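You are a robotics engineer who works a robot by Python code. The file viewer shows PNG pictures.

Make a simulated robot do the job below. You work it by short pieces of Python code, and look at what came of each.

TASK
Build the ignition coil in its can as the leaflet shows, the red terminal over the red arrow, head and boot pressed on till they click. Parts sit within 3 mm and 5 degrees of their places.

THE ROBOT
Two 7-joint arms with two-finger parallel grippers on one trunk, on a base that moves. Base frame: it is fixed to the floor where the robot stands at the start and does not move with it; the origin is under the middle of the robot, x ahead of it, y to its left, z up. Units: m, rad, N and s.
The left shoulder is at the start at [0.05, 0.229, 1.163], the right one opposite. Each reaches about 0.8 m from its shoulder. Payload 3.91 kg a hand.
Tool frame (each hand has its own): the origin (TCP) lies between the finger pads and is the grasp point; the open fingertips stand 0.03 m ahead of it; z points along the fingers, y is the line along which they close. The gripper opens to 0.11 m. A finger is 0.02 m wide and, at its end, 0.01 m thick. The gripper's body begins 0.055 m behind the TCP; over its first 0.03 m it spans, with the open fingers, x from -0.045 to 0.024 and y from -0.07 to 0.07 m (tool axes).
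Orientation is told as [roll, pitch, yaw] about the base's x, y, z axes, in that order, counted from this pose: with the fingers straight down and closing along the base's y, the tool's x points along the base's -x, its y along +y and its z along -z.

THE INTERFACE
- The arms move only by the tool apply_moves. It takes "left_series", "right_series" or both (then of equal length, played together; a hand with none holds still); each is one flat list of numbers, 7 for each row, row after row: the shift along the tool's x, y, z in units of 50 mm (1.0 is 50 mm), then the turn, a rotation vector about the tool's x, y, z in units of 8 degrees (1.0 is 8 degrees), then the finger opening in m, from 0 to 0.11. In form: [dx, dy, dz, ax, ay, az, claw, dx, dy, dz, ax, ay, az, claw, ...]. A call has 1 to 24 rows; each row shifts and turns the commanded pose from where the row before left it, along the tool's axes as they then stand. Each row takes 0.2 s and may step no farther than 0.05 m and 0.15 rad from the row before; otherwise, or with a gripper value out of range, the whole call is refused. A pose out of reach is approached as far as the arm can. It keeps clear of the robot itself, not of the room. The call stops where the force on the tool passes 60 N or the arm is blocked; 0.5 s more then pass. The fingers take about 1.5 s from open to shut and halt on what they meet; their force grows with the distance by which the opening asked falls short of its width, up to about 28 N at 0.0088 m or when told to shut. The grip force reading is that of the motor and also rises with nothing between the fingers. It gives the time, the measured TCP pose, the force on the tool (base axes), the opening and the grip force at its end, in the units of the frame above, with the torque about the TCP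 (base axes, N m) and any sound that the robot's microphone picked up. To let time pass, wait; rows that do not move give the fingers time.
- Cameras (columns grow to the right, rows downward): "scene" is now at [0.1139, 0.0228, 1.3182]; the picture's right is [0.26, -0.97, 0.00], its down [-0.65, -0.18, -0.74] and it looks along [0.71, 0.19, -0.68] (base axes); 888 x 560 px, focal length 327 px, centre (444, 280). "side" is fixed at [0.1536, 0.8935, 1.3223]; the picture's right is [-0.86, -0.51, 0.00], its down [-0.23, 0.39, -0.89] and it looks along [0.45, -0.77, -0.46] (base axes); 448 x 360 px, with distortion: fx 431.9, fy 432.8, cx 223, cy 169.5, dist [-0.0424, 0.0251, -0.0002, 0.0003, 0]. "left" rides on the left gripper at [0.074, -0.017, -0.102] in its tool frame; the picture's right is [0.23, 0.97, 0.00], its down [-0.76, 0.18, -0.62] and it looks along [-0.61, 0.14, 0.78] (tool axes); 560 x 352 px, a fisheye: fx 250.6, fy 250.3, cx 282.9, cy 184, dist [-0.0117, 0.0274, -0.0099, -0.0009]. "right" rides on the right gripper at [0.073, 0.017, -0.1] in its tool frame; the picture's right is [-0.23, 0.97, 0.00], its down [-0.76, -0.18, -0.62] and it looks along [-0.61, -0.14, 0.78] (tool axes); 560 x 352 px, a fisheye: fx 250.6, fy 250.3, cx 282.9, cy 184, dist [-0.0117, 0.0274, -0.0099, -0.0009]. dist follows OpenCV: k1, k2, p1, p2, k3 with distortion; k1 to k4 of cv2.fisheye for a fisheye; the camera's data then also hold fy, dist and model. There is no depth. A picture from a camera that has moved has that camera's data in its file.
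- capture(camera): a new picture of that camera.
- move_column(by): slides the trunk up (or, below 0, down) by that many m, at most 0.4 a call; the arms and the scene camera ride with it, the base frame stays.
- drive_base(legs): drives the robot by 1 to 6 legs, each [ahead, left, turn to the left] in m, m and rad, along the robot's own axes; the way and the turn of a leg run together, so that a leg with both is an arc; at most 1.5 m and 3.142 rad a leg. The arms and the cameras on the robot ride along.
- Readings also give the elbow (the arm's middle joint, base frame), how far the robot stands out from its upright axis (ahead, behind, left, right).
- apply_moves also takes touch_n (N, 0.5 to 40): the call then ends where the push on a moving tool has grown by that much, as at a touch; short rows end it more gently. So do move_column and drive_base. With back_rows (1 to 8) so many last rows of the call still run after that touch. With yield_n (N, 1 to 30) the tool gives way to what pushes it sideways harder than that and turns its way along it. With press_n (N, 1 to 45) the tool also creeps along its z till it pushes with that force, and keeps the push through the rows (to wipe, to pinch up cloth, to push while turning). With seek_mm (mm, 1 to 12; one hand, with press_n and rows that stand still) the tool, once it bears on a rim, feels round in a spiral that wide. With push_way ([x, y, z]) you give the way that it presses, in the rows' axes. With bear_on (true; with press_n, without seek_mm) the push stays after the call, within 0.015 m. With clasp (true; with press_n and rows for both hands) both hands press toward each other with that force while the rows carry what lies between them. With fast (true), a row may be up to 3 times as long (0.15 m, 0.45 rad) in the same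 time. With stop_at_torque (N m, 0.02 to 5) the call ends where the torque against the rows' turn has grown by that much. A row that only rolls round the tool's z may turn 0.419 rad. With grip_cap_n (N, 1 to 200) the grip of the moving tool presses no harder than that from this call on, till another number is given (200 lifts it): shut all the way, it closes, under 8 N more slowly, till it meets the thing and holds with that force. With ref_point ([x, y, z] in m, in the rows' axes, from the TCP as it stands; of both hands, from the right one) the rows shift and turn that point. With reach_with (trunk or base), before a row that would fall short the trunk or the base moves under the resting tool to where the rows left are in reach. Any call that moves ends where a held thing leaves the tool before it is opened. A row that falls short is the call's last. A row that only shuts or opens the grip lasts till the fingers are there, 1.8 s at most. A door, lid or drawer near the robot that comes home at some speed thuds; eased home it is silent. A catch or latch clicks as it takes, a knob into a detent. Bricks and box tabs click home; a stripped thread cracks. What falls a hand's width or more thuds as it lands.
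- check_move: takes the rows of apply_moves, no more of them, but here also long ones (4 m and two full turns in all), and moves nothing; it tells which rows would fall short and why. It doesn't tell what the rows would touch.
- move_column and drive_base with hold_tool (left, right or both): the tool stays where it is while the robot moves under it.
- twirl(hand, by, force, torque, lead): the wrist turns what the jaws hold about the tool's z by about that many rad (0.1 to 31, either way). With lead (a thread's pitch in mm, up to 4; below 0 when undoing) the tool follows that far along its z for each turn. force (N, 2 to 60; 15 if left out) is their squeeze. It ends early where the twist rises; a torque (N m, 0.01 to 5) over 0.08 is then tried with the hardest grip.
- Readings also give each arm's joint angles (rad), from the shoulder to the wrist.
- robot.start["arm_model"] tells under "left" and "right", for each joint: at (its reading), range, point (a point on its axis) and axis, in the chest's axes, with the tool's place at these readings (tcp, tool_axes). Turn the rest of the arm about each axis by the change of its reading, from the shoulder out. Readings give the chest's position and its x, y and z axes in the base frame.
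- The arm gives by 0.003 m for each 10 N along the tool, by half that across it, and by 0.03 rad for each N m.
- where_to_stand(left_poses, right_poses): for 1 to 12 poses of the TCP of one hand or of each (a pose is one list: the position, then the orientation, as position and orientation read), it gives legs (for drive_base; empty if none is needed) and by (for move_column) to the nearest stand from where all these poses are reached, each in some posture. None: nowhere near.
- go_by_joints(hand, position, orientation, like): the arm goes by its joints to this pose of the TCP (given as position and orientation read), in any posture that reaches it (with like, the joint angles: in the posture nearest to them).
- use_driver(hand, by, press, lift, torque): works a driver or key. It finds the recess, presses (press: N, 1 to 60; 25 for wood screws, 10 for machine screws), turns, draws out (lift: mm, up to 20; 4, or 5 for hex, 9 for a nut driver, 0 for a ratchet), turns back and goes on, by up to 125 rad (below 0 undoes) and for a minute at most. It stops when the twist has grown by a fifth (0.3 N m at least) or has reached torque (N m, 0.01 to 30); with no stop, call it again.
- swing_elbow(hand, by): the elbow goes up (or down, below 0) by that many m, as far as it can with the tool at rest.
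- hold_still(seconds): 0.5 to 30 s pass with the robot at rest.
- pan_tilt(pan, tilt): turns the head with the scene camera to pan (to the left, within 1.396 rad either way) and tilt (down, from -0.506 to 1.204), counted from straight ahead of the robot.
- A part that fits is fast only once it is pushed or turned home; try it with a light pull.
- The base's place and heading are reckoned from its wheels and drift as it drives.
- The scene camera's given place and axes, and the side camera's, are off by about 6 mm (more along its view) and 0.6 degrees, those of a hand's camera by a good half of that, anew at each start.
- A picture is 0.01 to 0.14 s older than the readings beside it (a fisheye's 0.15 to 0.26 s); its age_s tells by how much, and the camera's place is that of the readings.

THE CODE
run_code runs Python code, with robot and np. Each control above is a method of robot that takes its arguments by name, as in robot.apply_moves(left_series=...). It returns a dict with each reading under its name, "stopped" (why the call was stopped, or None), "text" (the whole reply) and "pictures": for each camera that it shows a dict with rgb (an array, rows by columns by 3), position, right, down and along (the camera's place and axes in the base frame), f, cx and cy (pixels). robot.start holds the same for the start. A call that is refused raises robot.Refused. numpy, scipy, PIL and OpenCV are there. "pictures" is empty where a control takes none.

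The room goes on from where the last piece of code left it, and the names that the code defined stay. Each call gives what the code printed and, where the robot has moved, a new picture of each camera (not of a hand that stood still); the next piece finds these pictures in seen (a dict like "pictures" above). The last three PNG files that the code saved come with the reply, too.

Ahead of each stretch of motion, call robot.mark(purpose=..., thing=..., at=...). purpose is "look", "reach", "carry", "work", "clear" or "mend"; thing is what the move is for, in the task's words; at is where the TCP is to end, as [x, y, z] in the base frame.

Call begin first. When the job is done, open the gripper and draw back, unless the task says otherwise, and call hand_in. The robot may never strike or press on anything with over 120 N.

Request:
begin()

```text
The code runs in /workdir/runs/start0.
time: 0.0
left_position: [0.4239, 0.3657, 1.1162]
left_orientation: [-0.001, 0.0, 0.002]
left_contact_force: [-0.3, 0.2, -0.1]
left_wrist_torque: [0.02, -0.01, 0.0]
left_gripper_width: 0.11
left_grip_force: 0.0
left_joint angles: [-0.475, 2.154, 0.578, 1.744, 2.079, -1.508, 0.457]
left_elbow: [0.1459, 0.48, 1.3158]
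right_position: [0.3451, -0.0695, 1.0575]
right_orientation: [0.0, -0.001, 0.001]
right_contact_force: [-0.3, 1.0, 0.9]
right_wrist_torque: [-0.03, 0.0, 0.02]
right_gripper_width: 0.11
right_grip_force: 0.0
right_joint angles: [2.618, 0.202, -2.391, 2.072, -0.644, 0.895, -2.079]
right_elbow: [0.2144, -0.2779, 1.4228]
trunk travel left (down, up): [-0.383, 0.12]
robot x, y, heading: [-0.0033, 0.0021, -0.003]
stands out: [0.47, 0.295, 0.554, 0.344]
chest position: [0.0003, -0.0006, 1.1647]
chest axes: [[1.0, 0.0, 0.0], [0.0, 1.0, 0.0], [0.0, 0.0, 1.0]]
head pan, tilt: [0.264, 0.742]
at 0 s; pictures: scene, right, left, side
```

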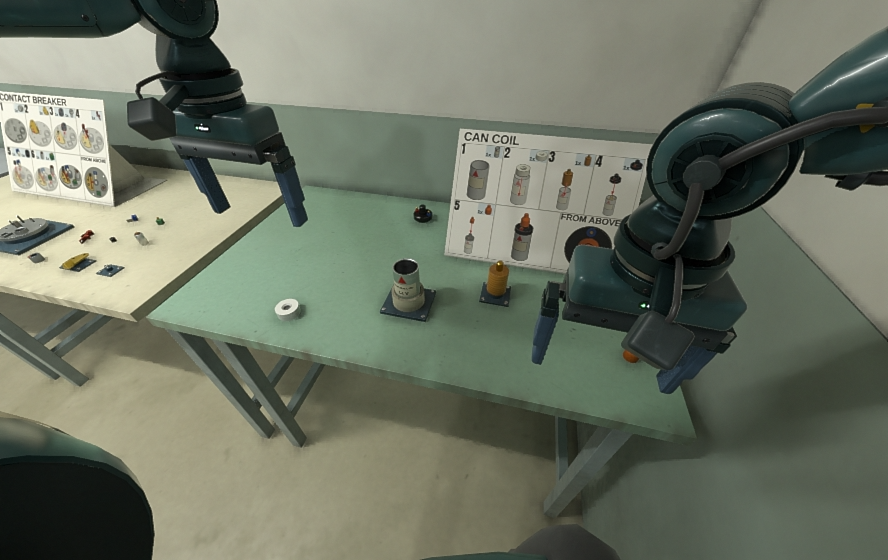

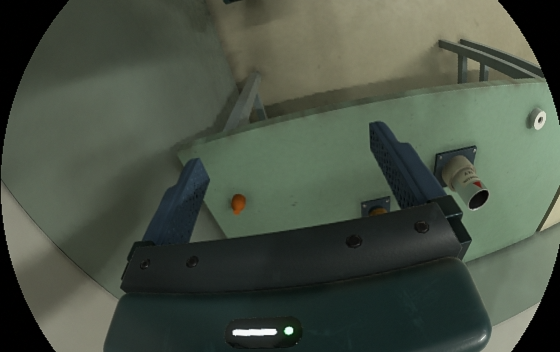

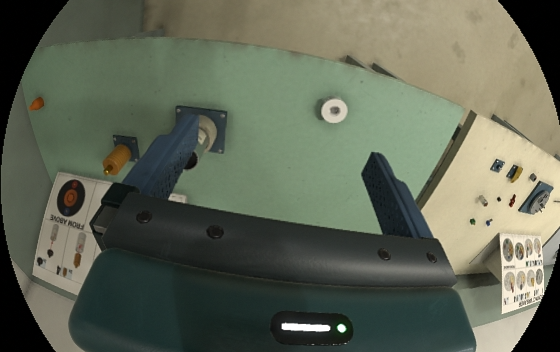

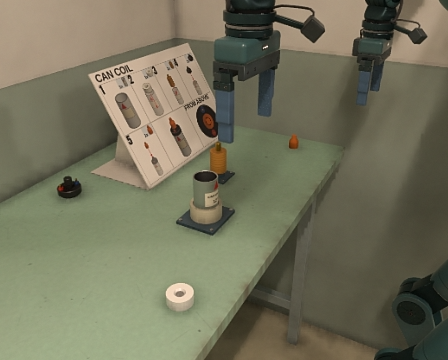

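```python
from PIL import Image
import cv2, json
print(robot.start.keys())
P=robot.start['pictures']
for k,v in P.items():
    print(k,{a:(b if a!='rgb' else b.shape) for a,b in v.items()})
def crop(p,box,s,name):
    im=Image.fromarray(p['rgb'] if isinstance(p,dict) else p).crop(box)
    im=im.resize((im.width*s,im.height*s),Image.LANCZOS); im.save(name)
crop(P['scene'],(435,120,665,280),6,'a.png')
crop(P['side'],(50,30,320,240),5,'b.png')
crop(P['scene'],(260,190,540,335),5,'c.png')
print(robot.start['arm_model'])
```

```text
dict_keys(['stopped', 'text', 'time', 'left_position', 'left_orientation', 'left_contact_force', 'left_wrist_torque', 'left_gripper_width', 'left_grip_force', 'left_joint angles', 'left_elbow', 'right_position', 'right_orientation', 'right_contact_force', 'right_wrist_torque', 'right_gripper_width', 'right_grip_force', 'right_joint angles', 'right_elbow', 'trunk travel left (down, up)', 'robot x, y, heading', 'stands out', 'chest position', 'chest axes', 'head pan, tilt', 'pictures', 'arm_model'])
scene {'position': array([0.1139, 0.0228, 1.3182]), 'right': array([ 0.26  , -0.9656,  0.    ]), 'down': array([-0.6517, -0.1755, -0.7379]), 'along': array([ 0.7125,  0.1919, -0.675 ]), 'f': 326.6, 'cx': 444.0, 'cy': 280.0, 'age_s': 0.078, 'rgb': (560, 888, 3)}
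right {'position': array([ 0.2725, -0.0537,  1.1565]), 'right': array([ 0.2253,  0.9743, -0.    ]), 'down': array([ 0.7608, -0.1759,  0.6245]), 'along': array([ 0.6085, -0.1407, -0.781 ]), 'f': 250.6, 'cx': 282.9, 'cy': 184.0, 'fy': 250.3, 'dist': array([-0.0117,  0.0274, -0.0099, -0.0009]), 'model': 'fisheye', 'age_s': 0.16, 'rgb': (352, 560, 3)}
left {'position': array([0.35  , 0.3475, 1.2168]), 'right': array([-2.274e-01,  9.739e-01,  3.000e-04]), 'down': array([0.762 , 0.1777, 0.6227]), 'along': array([ 0.6063,  0.1418, -0.7824]), 'f': 250.6, 'cx': 282.9, 'cy': 184.0, 'fy': 250.3, 'dist': array([-0.0117,  0.0274, -0.0099, -0.0009]), 'model': 'fisheye', 'age_s': 0.165, 'rgb': (352, 560, 3)}
side {'position': array([0.1536, 0.8935, 1.3223]), 'right': array([-0.8611, -0.5084,  0.    ]), 'down': array([-0.2314,  0.392 , -0.8904]), 'along': array([ 0.4526, -0.7668, -0.4552]), 'f': 431.9, 'cx': 223.0, 'cy': 169.5, 'fy': 432.8, 'dist': array([-0.0424,  0.0251, -0.0002,  0.0003,  0.    ]), 'model': 'radial', 'age_s': 0.068, 'rgb': (360, 448, 3)}
{'left': {'at': [-0.47525, 2.15356, 0.5784, 1.74323, 2.07886, -1.50884, 0.45745], 'range': [[-1.15192, 2.96706], [-0.40143, 2.56563], [-2.56563, 2.56563], [0.03491, 2.51327], [-2.86234, 2.86234], [-2.00713, 2.00713], [-3.00197, 3.00197]], 'point': [[0.05, 0.1646, 0.0], [0.05, 0.229, 0.0], [0.0734, 0.3066, 0.0455], [0.1471, 0.4818, 0.1522], [0.2414, 0.455, 0.156], [0.4242, 0.3653, 0.1434], [0.4242, 0.3653, 0.0884]], 'axis': [[0.0, -1.0, 0.0], [0.8892, 0.0, -0.4576], [-0.2518, -0.8349, -0.4894], [0.1661, 0.4609, -0.8718], [-0.896, 0.4397, 0.0617], [-0.4406, -0.8977, -0.0005], [-0.0005, -0.0003, 1.0]], 'slides': [False, False, False, False, False, False, False], 'tcp': [0.4243, 0.3654, -0.0466], 'tool_axes': [[-1.0, -0.0013, -0.0005], [-0.0013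, 1.0, 0.0003], [0.0005, 0.0003, -1.0]]}, 'right': {'at': [2.61782, 0.20263, -2.39162, 2.07223, -0.6435, 0.89605, -2.07886], 'range': [[-1.15192, 2.96706], [-0.40143, 2.56563], [-2.56563, 2.56563], [0.03491, 2.51327], [-2.86234, 2.86234], [-2.00713, 2.00713], [-3.00197, 3.00197]], 'point': [[0.05, -0.1646, 0.0], [0.05, -0.229, 0.0], [0.0956, -0.2477, 0.0789], [0.2159, -0.2781, 0.258], [0.2678, -0.2097, 0.2106], [0.3453, -0.0705, 0.0832], [0.3453, -0.0705, 0.0282]], 'axis': [[0.0, -1.0, 0.0], [0.866, 0.0, -0.5001], [0.4899, -0.2013, 0.8482], [-0.5166, 0.7167, 0.4685], [0.3803, 0.6822, -0.6245], [-0.8736, 0.4867, -0.0002], [0.0004, 0.0001, -1.0]], 'slides': [False, False, False, False, False, False, False], 'tcp': [0.3454, -0.0705, -0.1068], 'tool_axes': [[-1.0, 0.0002, -0.0004], [0.0002, 1.0, 0.0001], [0.0004, 0.0001, -1.0]]}}
at 0 s; pictures: a.png, b.png, c.png
```

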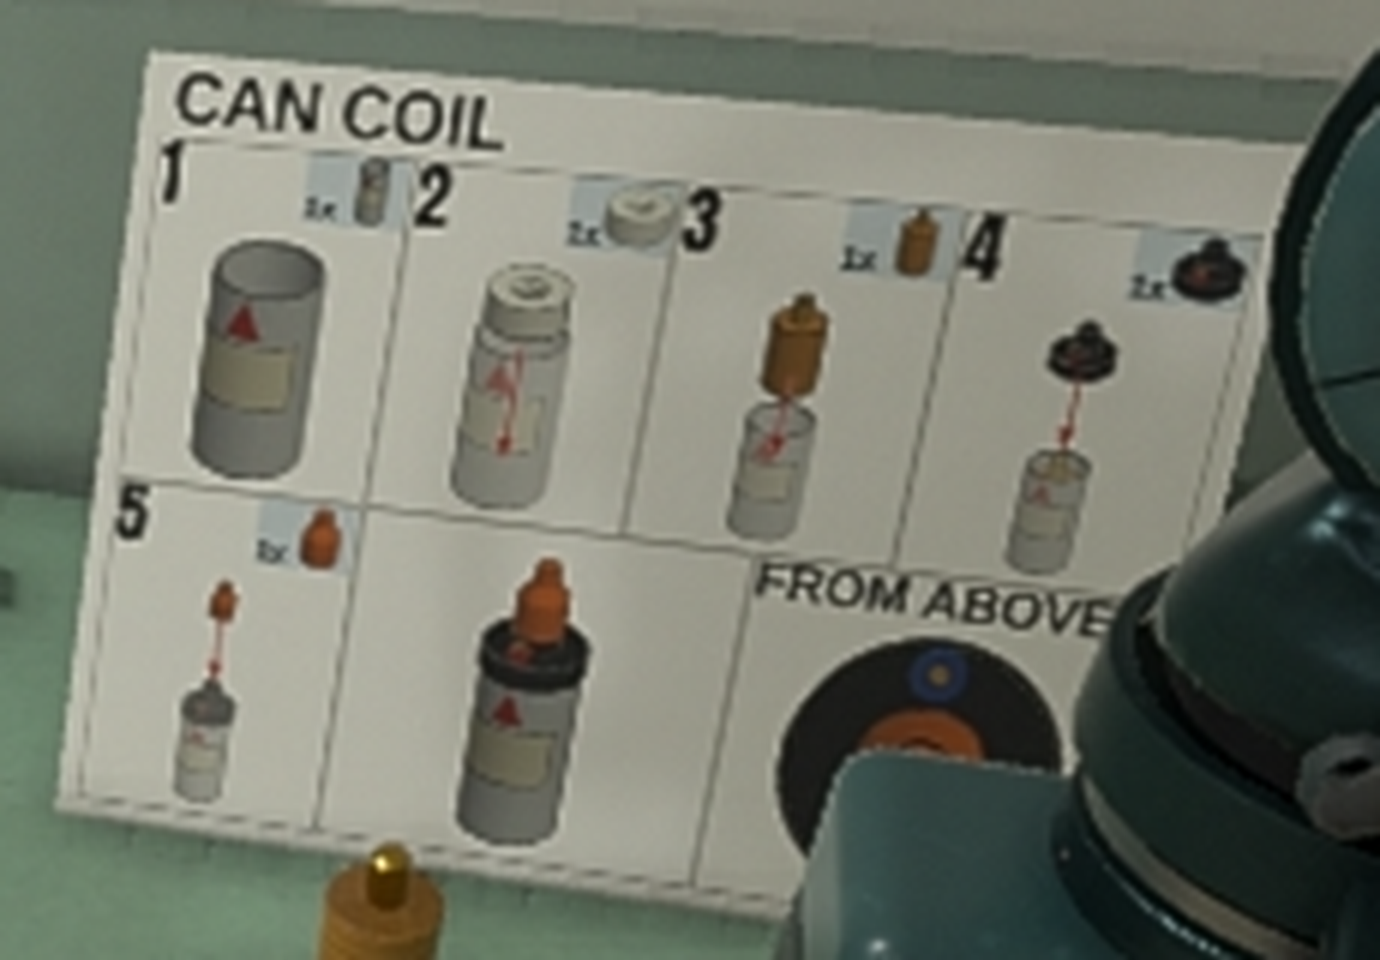

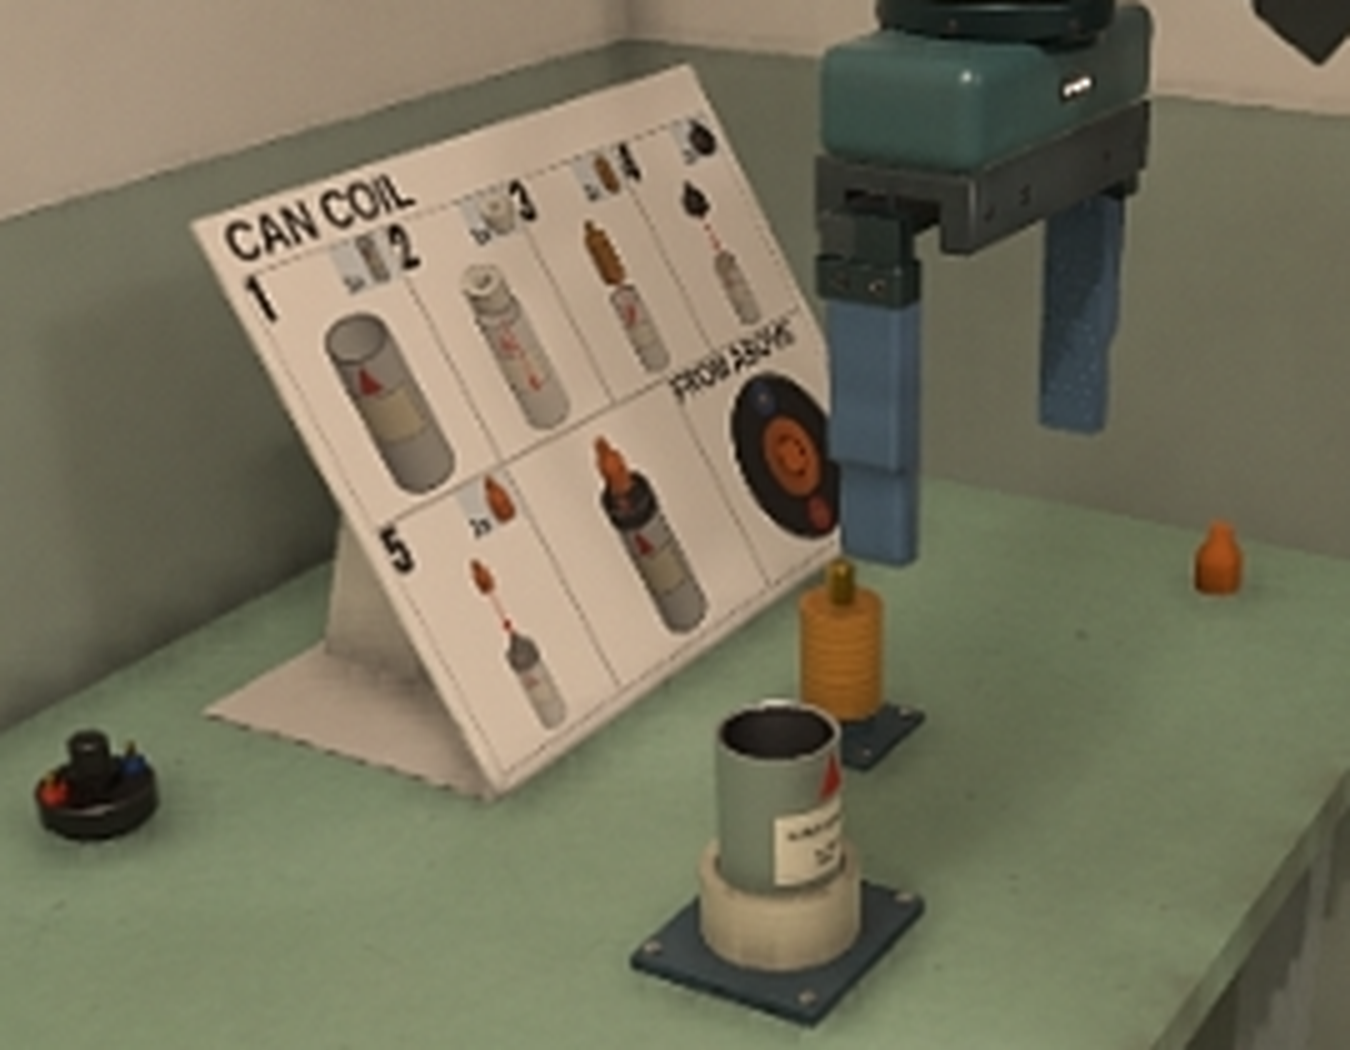

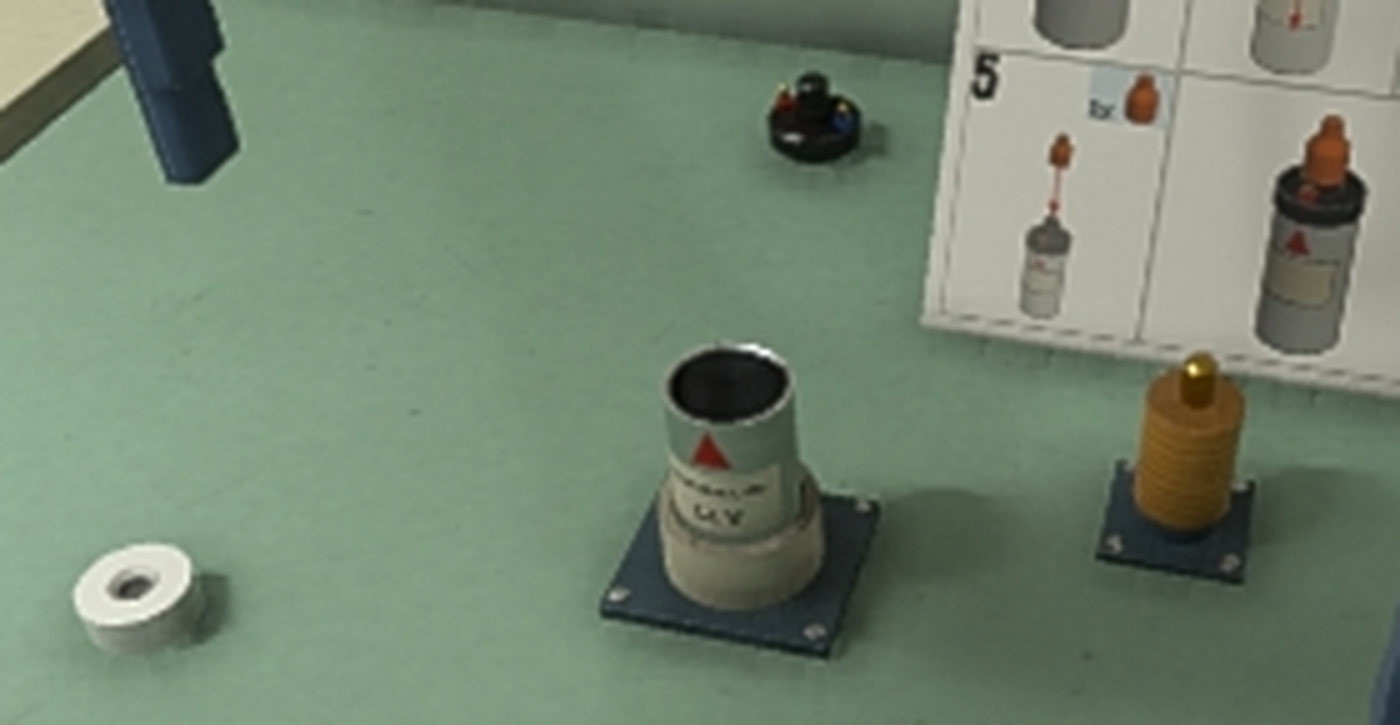

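```python
from scipy.spatial.transform import Rotation as Rot
from scipy.optimize import least_squares
from PIL import ImageDraw
def camR(p): return np.array([p['right'],p['down'],p['along']])
def K(p): return np.array([[p['f'],0,p['cx']],[0,p.get('fy',p['f']),p['cy']],[0,0,1.]])
def proj(p,X):
    X=np.atleast_2d(np.array(X,float)); c=(X-p['position'])@camR(p).T
    x=c[:,0]/c[:,2]; y=c[:,1]/c[:,2]
    m=p.get('model')
    if m=='fisheye':
        r=np.hypot(c[:,0],c[:,1]); th=np.arctan2(r,c[:,2]); k=p['dist']
        td=th*(1+k[0]*th**2+k[1]*th**4+k[2]*th**6+k[3]*th**8)
        x=c[:,0]/np.maximum(r,1e-12)*td; y=c[:,1]/np.maximum(r,1e-12)*td
    elif m=='radial':
        k1,k2,p1,p2,k3=p['dist']; r2=x*x+y*y; g=1+k1*r2+k2*r2**2+k3*r2**3
        x,y=x*g+2*p1*x*y+p2*(r2+2*x*x), y*g+p1*(r2+2*y*y)+2*p2*x*y
    return np.stack([p['f']*x+p['cx'],p.get('fy',p['f'])*y+p['cy']],1)
def ray(p,uv):
    uv=np.array(uv,float).reshape(1,1,2); m=p.get('model')
    if m=='fisheye': n=cv2.fisheye.undistortPoints(uv,K(p),np.array(p['dist'],float).reshape(4,1))[0,0]
    elif m=='radial': n=cv2.undistortPoints(uv,K(p),np.array(p['dist'],float))[0,0]
    else: n=(uv[0,0]-[p['cx'],p['cy']])/p['f']
    d=camR(p).T@np.array([n[0],n[1],1]); return d/np.linalg.norm(d)
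def onz(p,uv,z):
    d=ray(p,uv); return p['position']+d*(z-p['position'][2])/d[2]
def tri(obs):
    A=np.zeros((3,3));b=np.zeros(3)
    for p,uv in obs:
        d=ray(p,uv);M=np.eye(3)-np.outer(d,d);A+=M;b+=M@p['position']
    X=np.linalg.solve(A,b)
    return X,[np.round(proj(p,X)[0]-uv,1) for p,uv in obs]
def zoom(p,c,h,s,grid=10,pts=None):
    x0=int(c[0]-h);y0=int(c[1]-h)
    im=Image.fromarray(p['rgb']).crop((x0,y0,x0+2*h,y0+2*h)).resize((2*h*s,2*h*s),Image.BICUBIC)
    d=ImageDraw.Draw(im)
    if grid:
        for x in range(-(-x0//grid)*grid,x0+2*h,grid):
            X=(x-x0+.5)*s; d.line([X,0,X,8],fill=(255,255,0)); d.text((X+2,8),str(x),fill=(255,255,0))
            for y in range(-(-y0//grid)*grid,y0+2*h,grid):
                Y=(y-y0+.5)*s; d.ellipse([X-1,Y-1,X+1,Y+1],fill=(0,255,255))
        for y in range(-(-y0//grid)*grid,y0+2*h,grid):
            Y=(y-y0+.5)*s; d.line([0,Y,8,Y],fill=(255,255,0)); d.text((10,Y-5),str(y),fill=(255,255,0))
    if pts is not None:
        for u,v in pts:
            X=(u-x0+.5)*s;Y=(v-y0+.5)*s; d.ellipse([X-1,Y-1,X+1,Y+1],fill=(255,0,255))
    return im
def sheet(ims,name,cols=3):
    w=max(i.width for i in ims);h=max(i.height for i in ims); rows=-(-len(ims)//cols)
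    S=Image.new('RGB',(w*min(cols,len(ims)),h*rows))
    for i,im in enumerate(ims): S.paste(im,((i%cols)*w,(i//cols)*h))
    S.save(name)
def avgcap(cam,n=6):
    ps=[robot.capture(camera=cam)['pictures'][cam] for i in range(n)]
    p=dict(ps[-1]); a=np.array([q['rgb'] for q in ps],float); p['rgb']=a.mean(0).round().astype(np.uint8); p['sd']=a.std(0).mean()
    return p
P0={c:avgcap(c,4) for c in ['scene','side','left','right']}
print({c:P0[c]['sd'] for c in P0})
sheet([zoom(P0['scene'],(408,290),40,8),zoom(P0['side'],(206,200),40,8),zoom(P0['left'],(200,135),40,8),zoom(P0['right'],(462,178),40,8)],'a.png',2)
sheet([zoom(P0['scene'],(288,310),20,14,5),zoom(P0['side'],(180,297),20,14,5),zoom(P0['left'],(334,110),20,14,5),zoom(P0['right'],(537,120),20,14,5)],'b.png',2)
sheet([zoom(P0['scene'],(497,283),30,10),zoom(P0['side'],(220,162),30,10),zoom(P0['left'],(120,155),30,10),zoom(P0['right'],(376,205),30,10)],'c.png',2)
```

```text
{'scene': np.float64(0.6172147602296584), 'side': np.float64(0.6088231308226667), 'left': np.float64(2.144354461478076), 'right': np.float64(2.279205774569023)}
at 0 s; pictures: a.png, b.png, c.png
```

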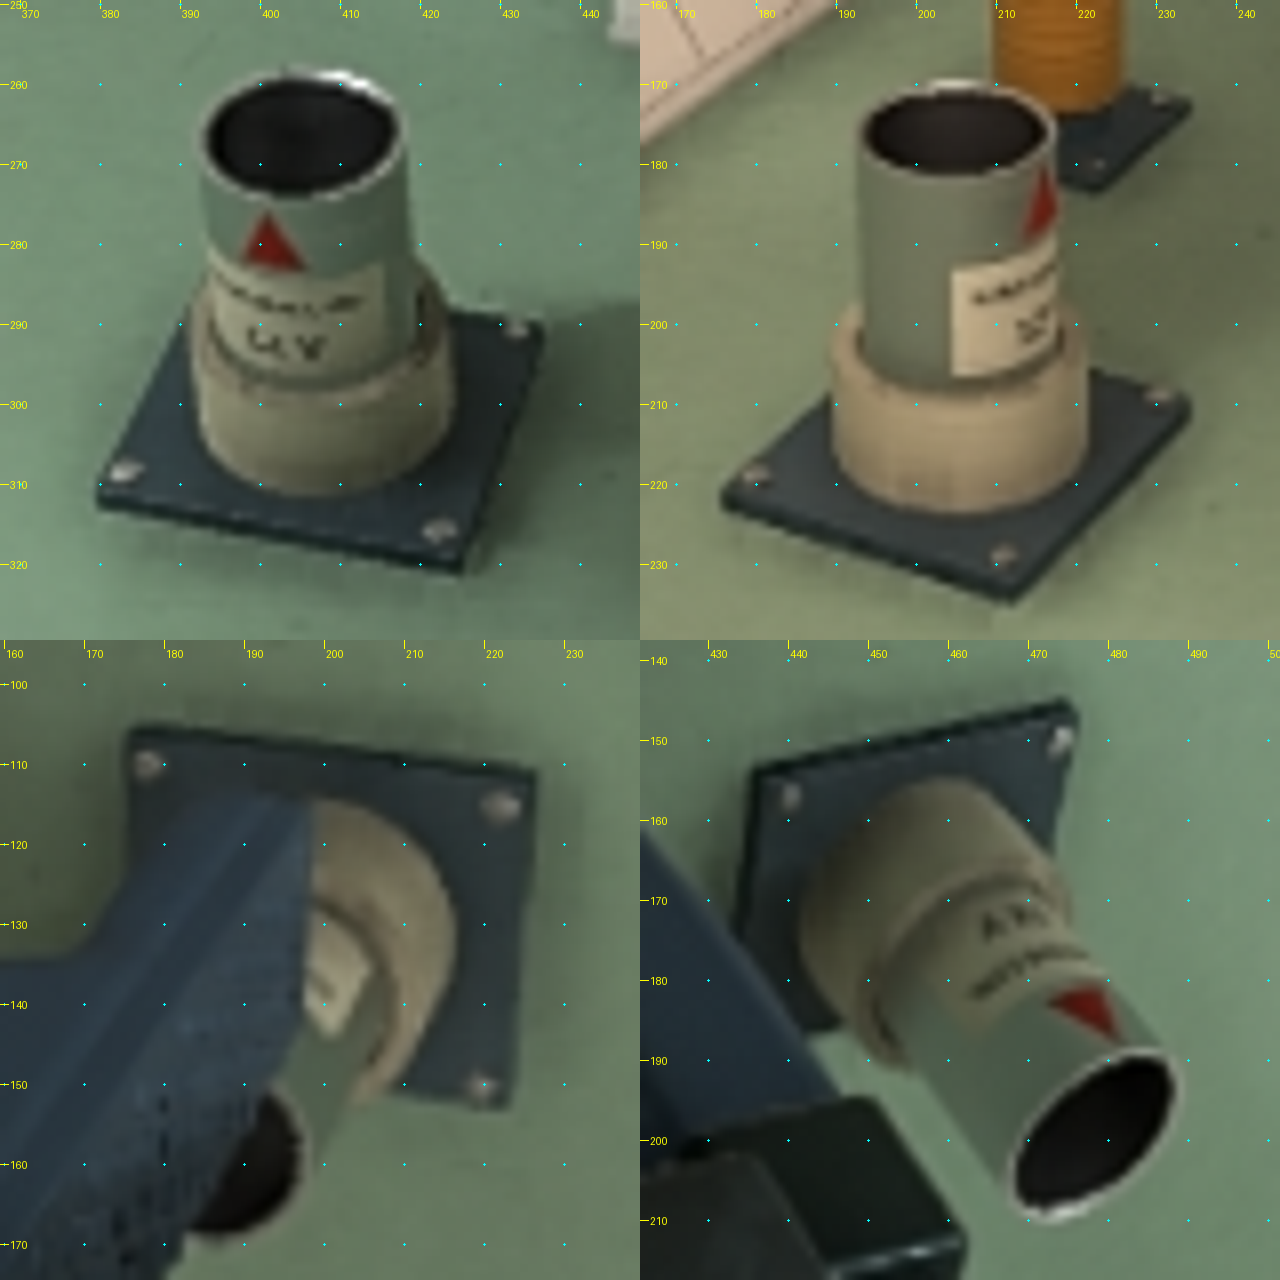

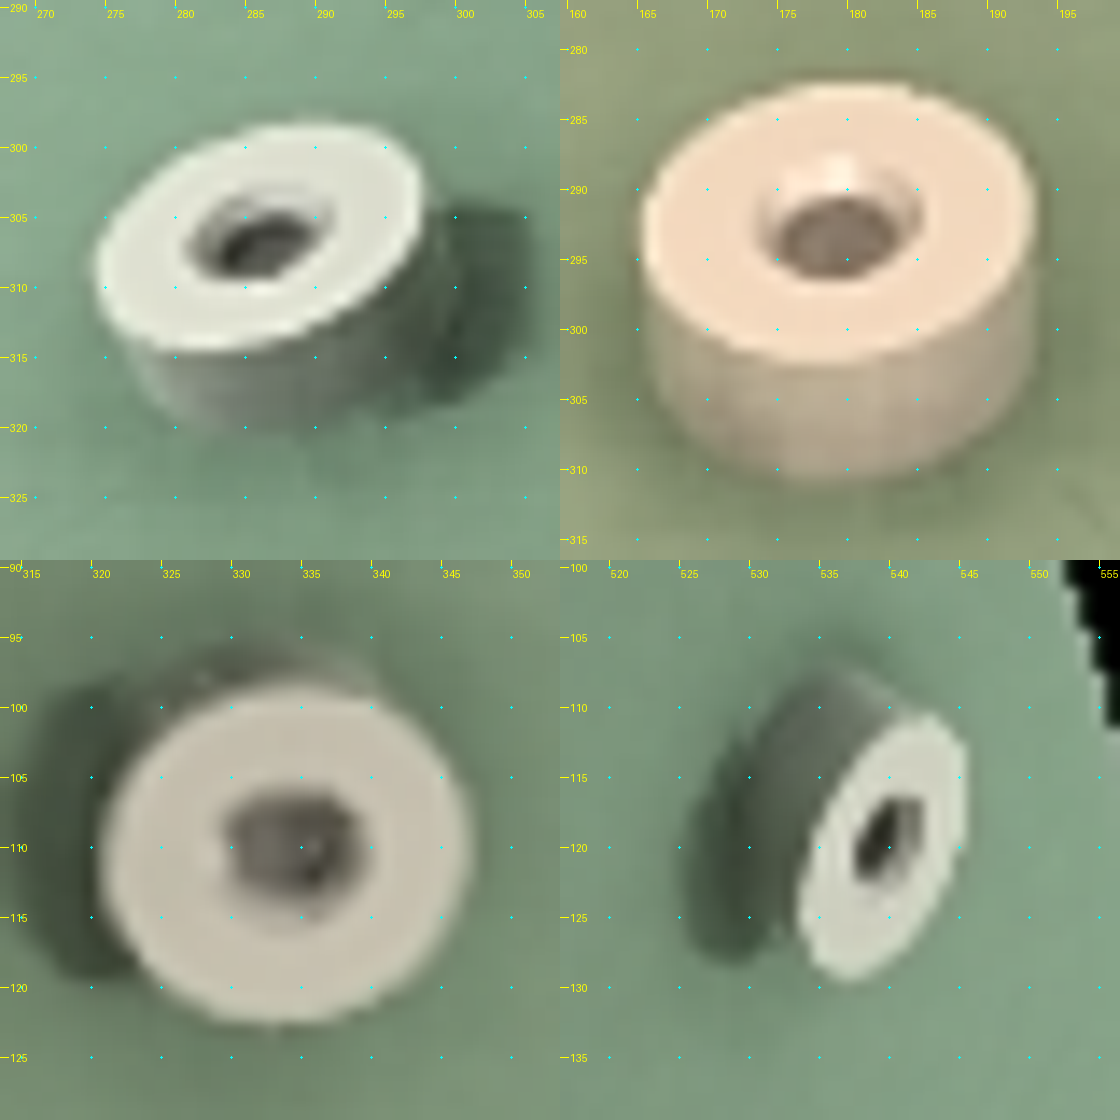

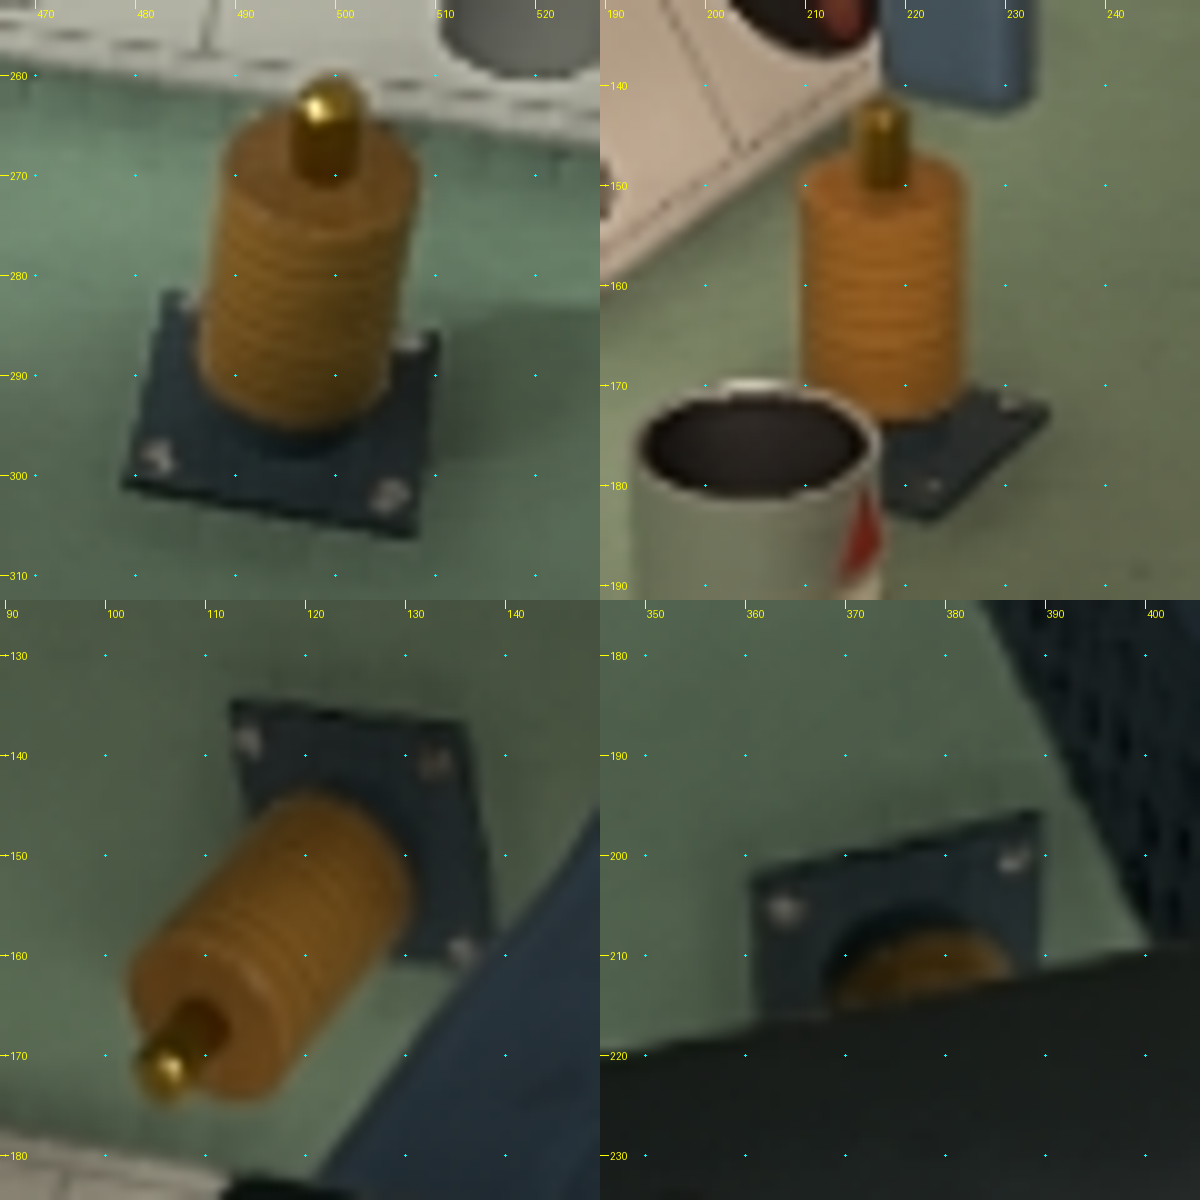

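```python
sheet([zoom(P0['scene'],(423,214),20,14,5),zoom(P0['side'],(69,187),20,14,5),zoom(P0['scene'],(630,355),20,14,5),zoom(P0['side'],(294,142),20,14,5),zoom(P0['left'],(38,104),20,14,5),zoom(P0['right'],(238,204),20,14,5)],'a.png',3)
obs={
'scrFL':{'scene':(383,308.2),'side':(211,228.7),'left':(222,115),'right':(474.2,150)},
'scrFR':{'scene':(422.4,315.7),'side':(230.2,208.8),'left':(177.8,110),'right':(440.4,157)},
'scrBL':{'side':(179.7,218.6),'left':(219.6,150.2)},
'scrBR':{'scene':(432.1,290.5)},
'cantop':{'scene':(405.2,266.4),'side':(205,175.9),'right':(478.2,199.2)},
'instop':{'scene':(286,306.3),'side':(179.4,292.3),'left':(333.9,110.6),'right':(539.6,119.9)},
'wFL':{'scene':(482.3,298.2),'side':(222.8,180),'left':(133,140.7),'right':(386.8,200.3)},
'wFR':{'scene':(505.4,302),'side':(230.4,171.7),'left':(114.3,138.4),'right':(364,205.2)},
'wtop':{'scene':(498.6,269.3),'side':(217.8,149.6),'left':(110,166.2)},
'wtip':{'scene':(499.6,263),'side':(217.8,143.5),'left':(106,171.7)},
'arrow':{'scene':(400.9,275.6),'side':(216.1,180),'right':(481.3,187.6)},
}
for k,o in obs.items():
    if len(o)>1:
        X,r=tri([(P0[c],uv) for c,uv in o.items()]); print(k,X.round(4),r)
```

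```text
scrFL [0.5441 0.2748 0.8047] [array([-0.2, -2.9]), array([1.4, 3.2]), array([-3. ,  1.5]), array([ 0.5, -1.6])]
scrFR [0.5474 0.1886 0.8041] [array([-0.9, -3.5]), array([1.5, 3.3]), array([-2.9,  1.1]), array([-0.3, -1.2])]
scrBL [0.6131 0.2856 0.8169] [array([2. , 1.3]), array([0.1, 2.5])]
cantop [0.5848 0.23   0.8984] [array([ 0.3, -3. ]), array([1.6, 2.1]), array([-0.3, -0.3])]
instop [0.4868 0.4662 0.8151] [array([ 1.3, -2.5]), array([1.4, 3. ]), array([-2.1,  1.1]), array([ 1.2, -1.7])]
wFL [0.6343 0.0781 0.8004] [array([-1.7, -3.4]), array([0.5, 3. ]), array([-3.5,  0.9]), array([-0.8, -1.7])]
wFR [0.6382 0.0277 0.7991] [array([-2.1, -3.8]), array([1.4, 3.3]), array([-2.8,  1.4]), array([-1.5, -1.2])]
wtop [0.6634 0.0513 0.8642] [array([-1. , -2.3]), array([0.9, 3.9]), array([-3.2,  1.5])]
wtip [0.6642 0.0511 0.881 ] [array([-1. , -2.3]), array([0.6, 3.7]), array([-3.2,  1.1])]
arrow [0.5584 0.2294 0.8962] [array([ 0.3, -3. ]), array([1.5, 1.9]), array([-0.4, -0.6])]
at 0 s; pictures: a.png
```

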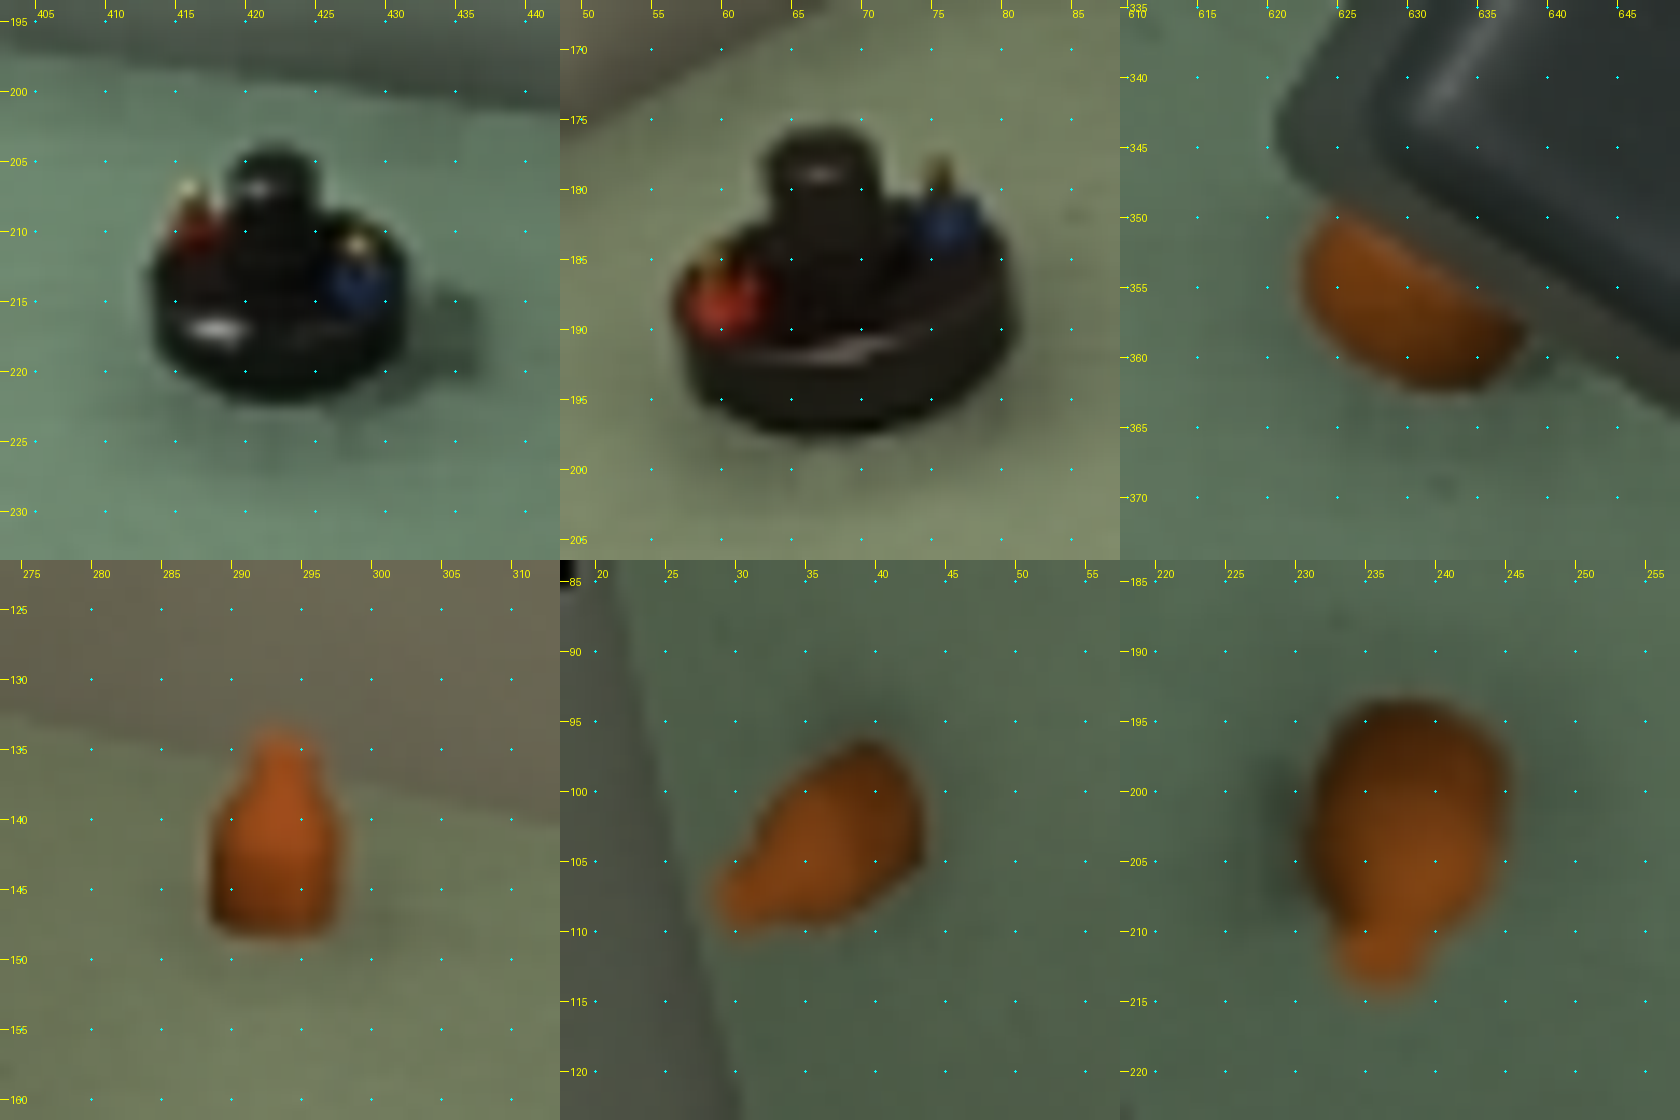

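```python
R0=np.diag([-1.,1,-1])
def Rof(o): return Rot.from_euler('xyz',o).as_matrix()@R0
def oof(R): return Rot.from_matrix(R@R0.T).as_euler('xyz')
def pose(r,h): return np.array(r[h+'_position']),Rof(r[h+'_orientation'])
def tips(r,h):
    p,R=pose(r,h); w=r[h+'_gripper_width']/2
    L=[[x,s*y,0.03] for s in(1,-1) for y in (w,w+0.01) for x in(-.01,.01)]
    return p+np.array(L)@R.T
S=robot.start
ims=[]
for c,h in [('scene','left'),('scene','right'),('side','left'),('side','right'),('left','left'),('right','right')]:
    uv=proj(P0[c],tips(S,h))
    for k in (0,1):
        ims.append(zoom(P0[c],uv[4*k:4*k+4].mean(0),20,10,5,uv))
    print(c,h,uv.round(1).tolist())
sheet(ims,'a.png',4)
```

```text
scene left [[230.7, 204.1], [220.1, 211.2], [224.8, 203.2], [214.0, 210.3], [299.4, 214.7], [290.6, 222.5], [306.0, 215.7], [297.3, 223.6]]
scene right [[533.3, 337.8], [532.1, 352.5], [524.2, 335.9], [522.6, 350.4], [641.0, 359.9], [644.4, 376.4], [651.4, 362.0], [655.3, 378.8]]
side left [[222.4, 140.6], [235.0, 143.5], [218.6, 143.1], [231.4, 146.1], [257.7, 116.7], [269.3, 119.0], [260.5, 114.8], [272.0, 117.0]]
side right [[357.4, 104.0], [366.8, 105.6], [356.2, 105.3], [365.6, 106.9], [369.9, 91.1], [378.6, 92.4], [370.9, 90.0], [379.5, 91.3]]
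left left [[360.3, 177.3], [372.2, 152.9], [372.9, 180.0], [385.2, 156.3], [194.4, 145.7], [195.9, 116.7], [179.6, 143.3], [180.1, 114.4]]
right right [[375.3, 144.0], [374.1, 114.6], [390.2, 141.5], [390.0, 112.2], [207.1, 176.2], [195.0, 151.3], [194.2, 178.9], [181.7, 154.8]]
at 0 s; pictures: a.png
```

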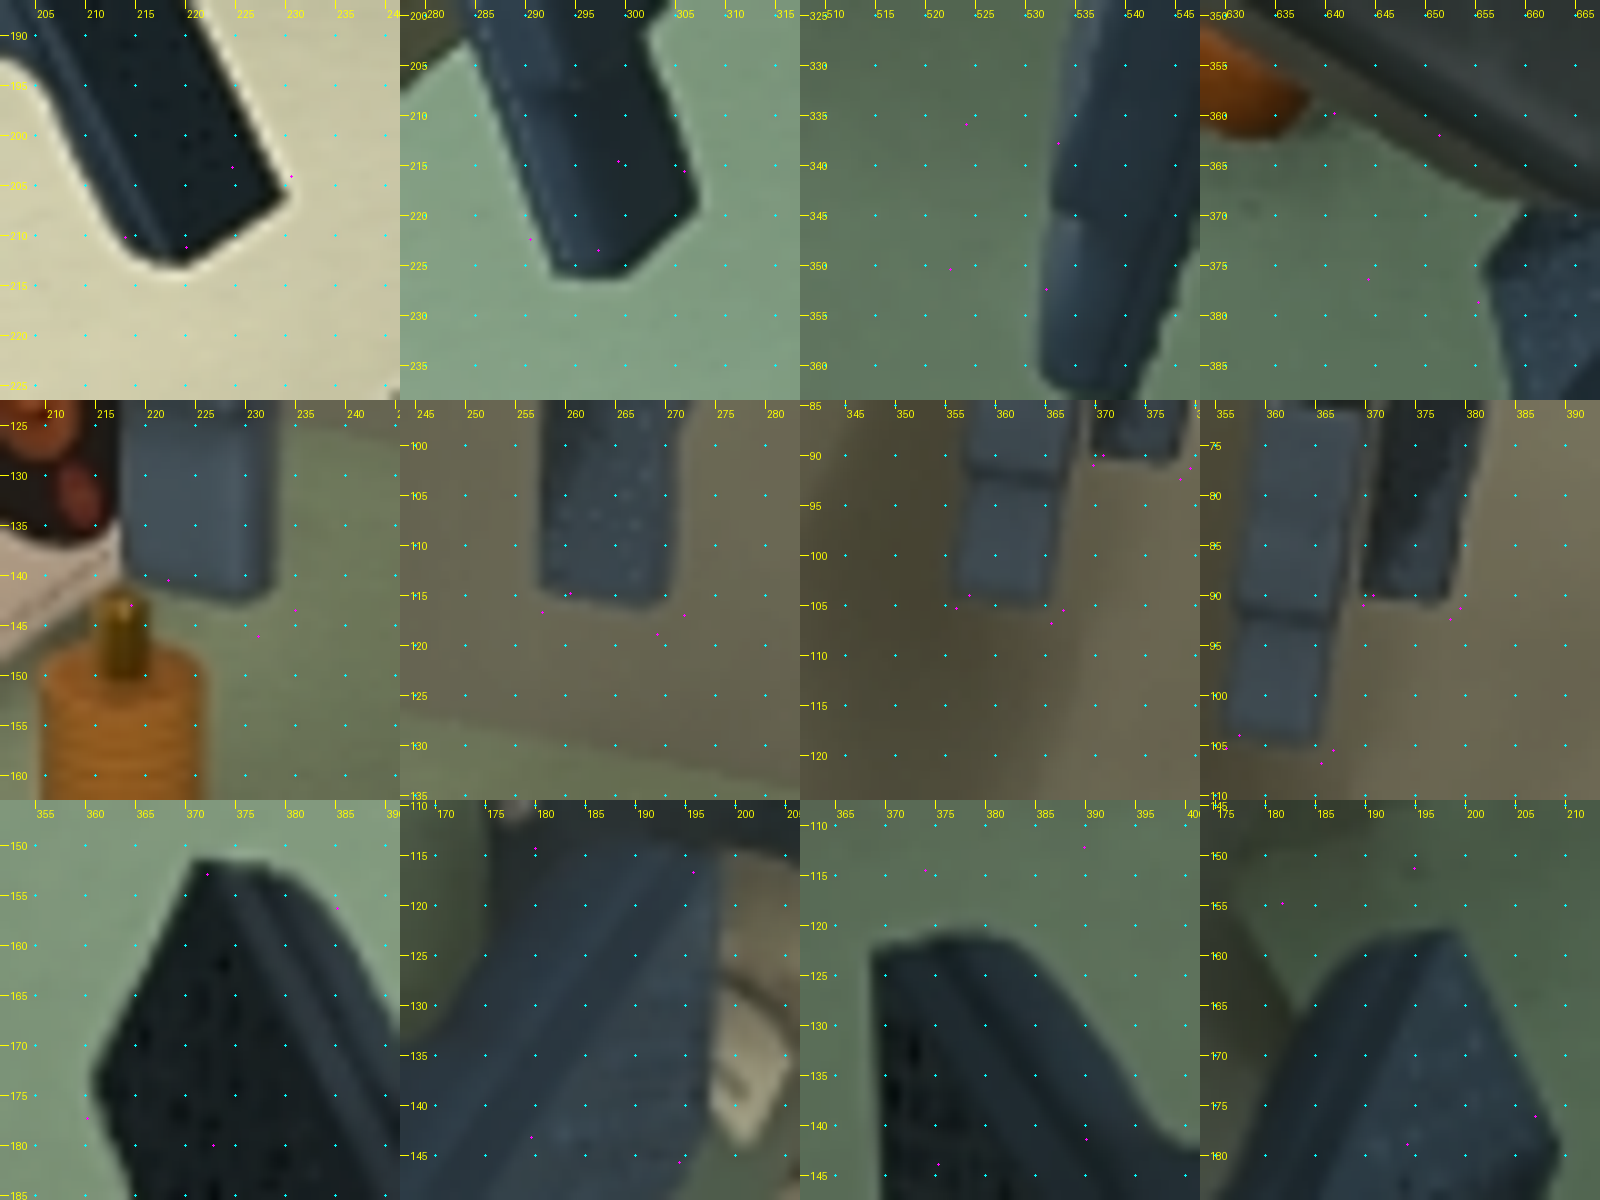

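```python
sheet([zoom(P0['scene'],(541,350),20,12,5),zoom(P0['scene'],(668,382),20,12,5),zoom(P0['right'],(378,138),24,10,5),zoom(P0['right'],(198,172),24,10,5),zoom(P0['left'],(190,130),24,10,5),zoom(P0['left'],(368,165),24,10,5)],'a.png',3)
sheet([zoom(P0['scene'],(450,250),20,10,5),zoom(P0['side'],(148,186),20,10,5),zoom(P0['left'],(182,197),20,10,5),zoom(P0['scene'],(460,130),20,10,5),zoom(P0['side'],(90,75),20,10,5),
zoom(P0['scene'],(150,320),20,10,5),zoom(P0['left'],(462,108),20,10,5),zoom(P0['scene'],(692,435),20,10,5),zoom(P0['right'],(180,152),20,10,5),zoom(P0['side'],(343,148),20,10,5),zoom(P0['side'],(188,45),20,10,5),zoom(P0['left'],(34,272),20,10,5)],'b.png',4)
```

```text
at 0 s; pictures: a.png, b.png
```

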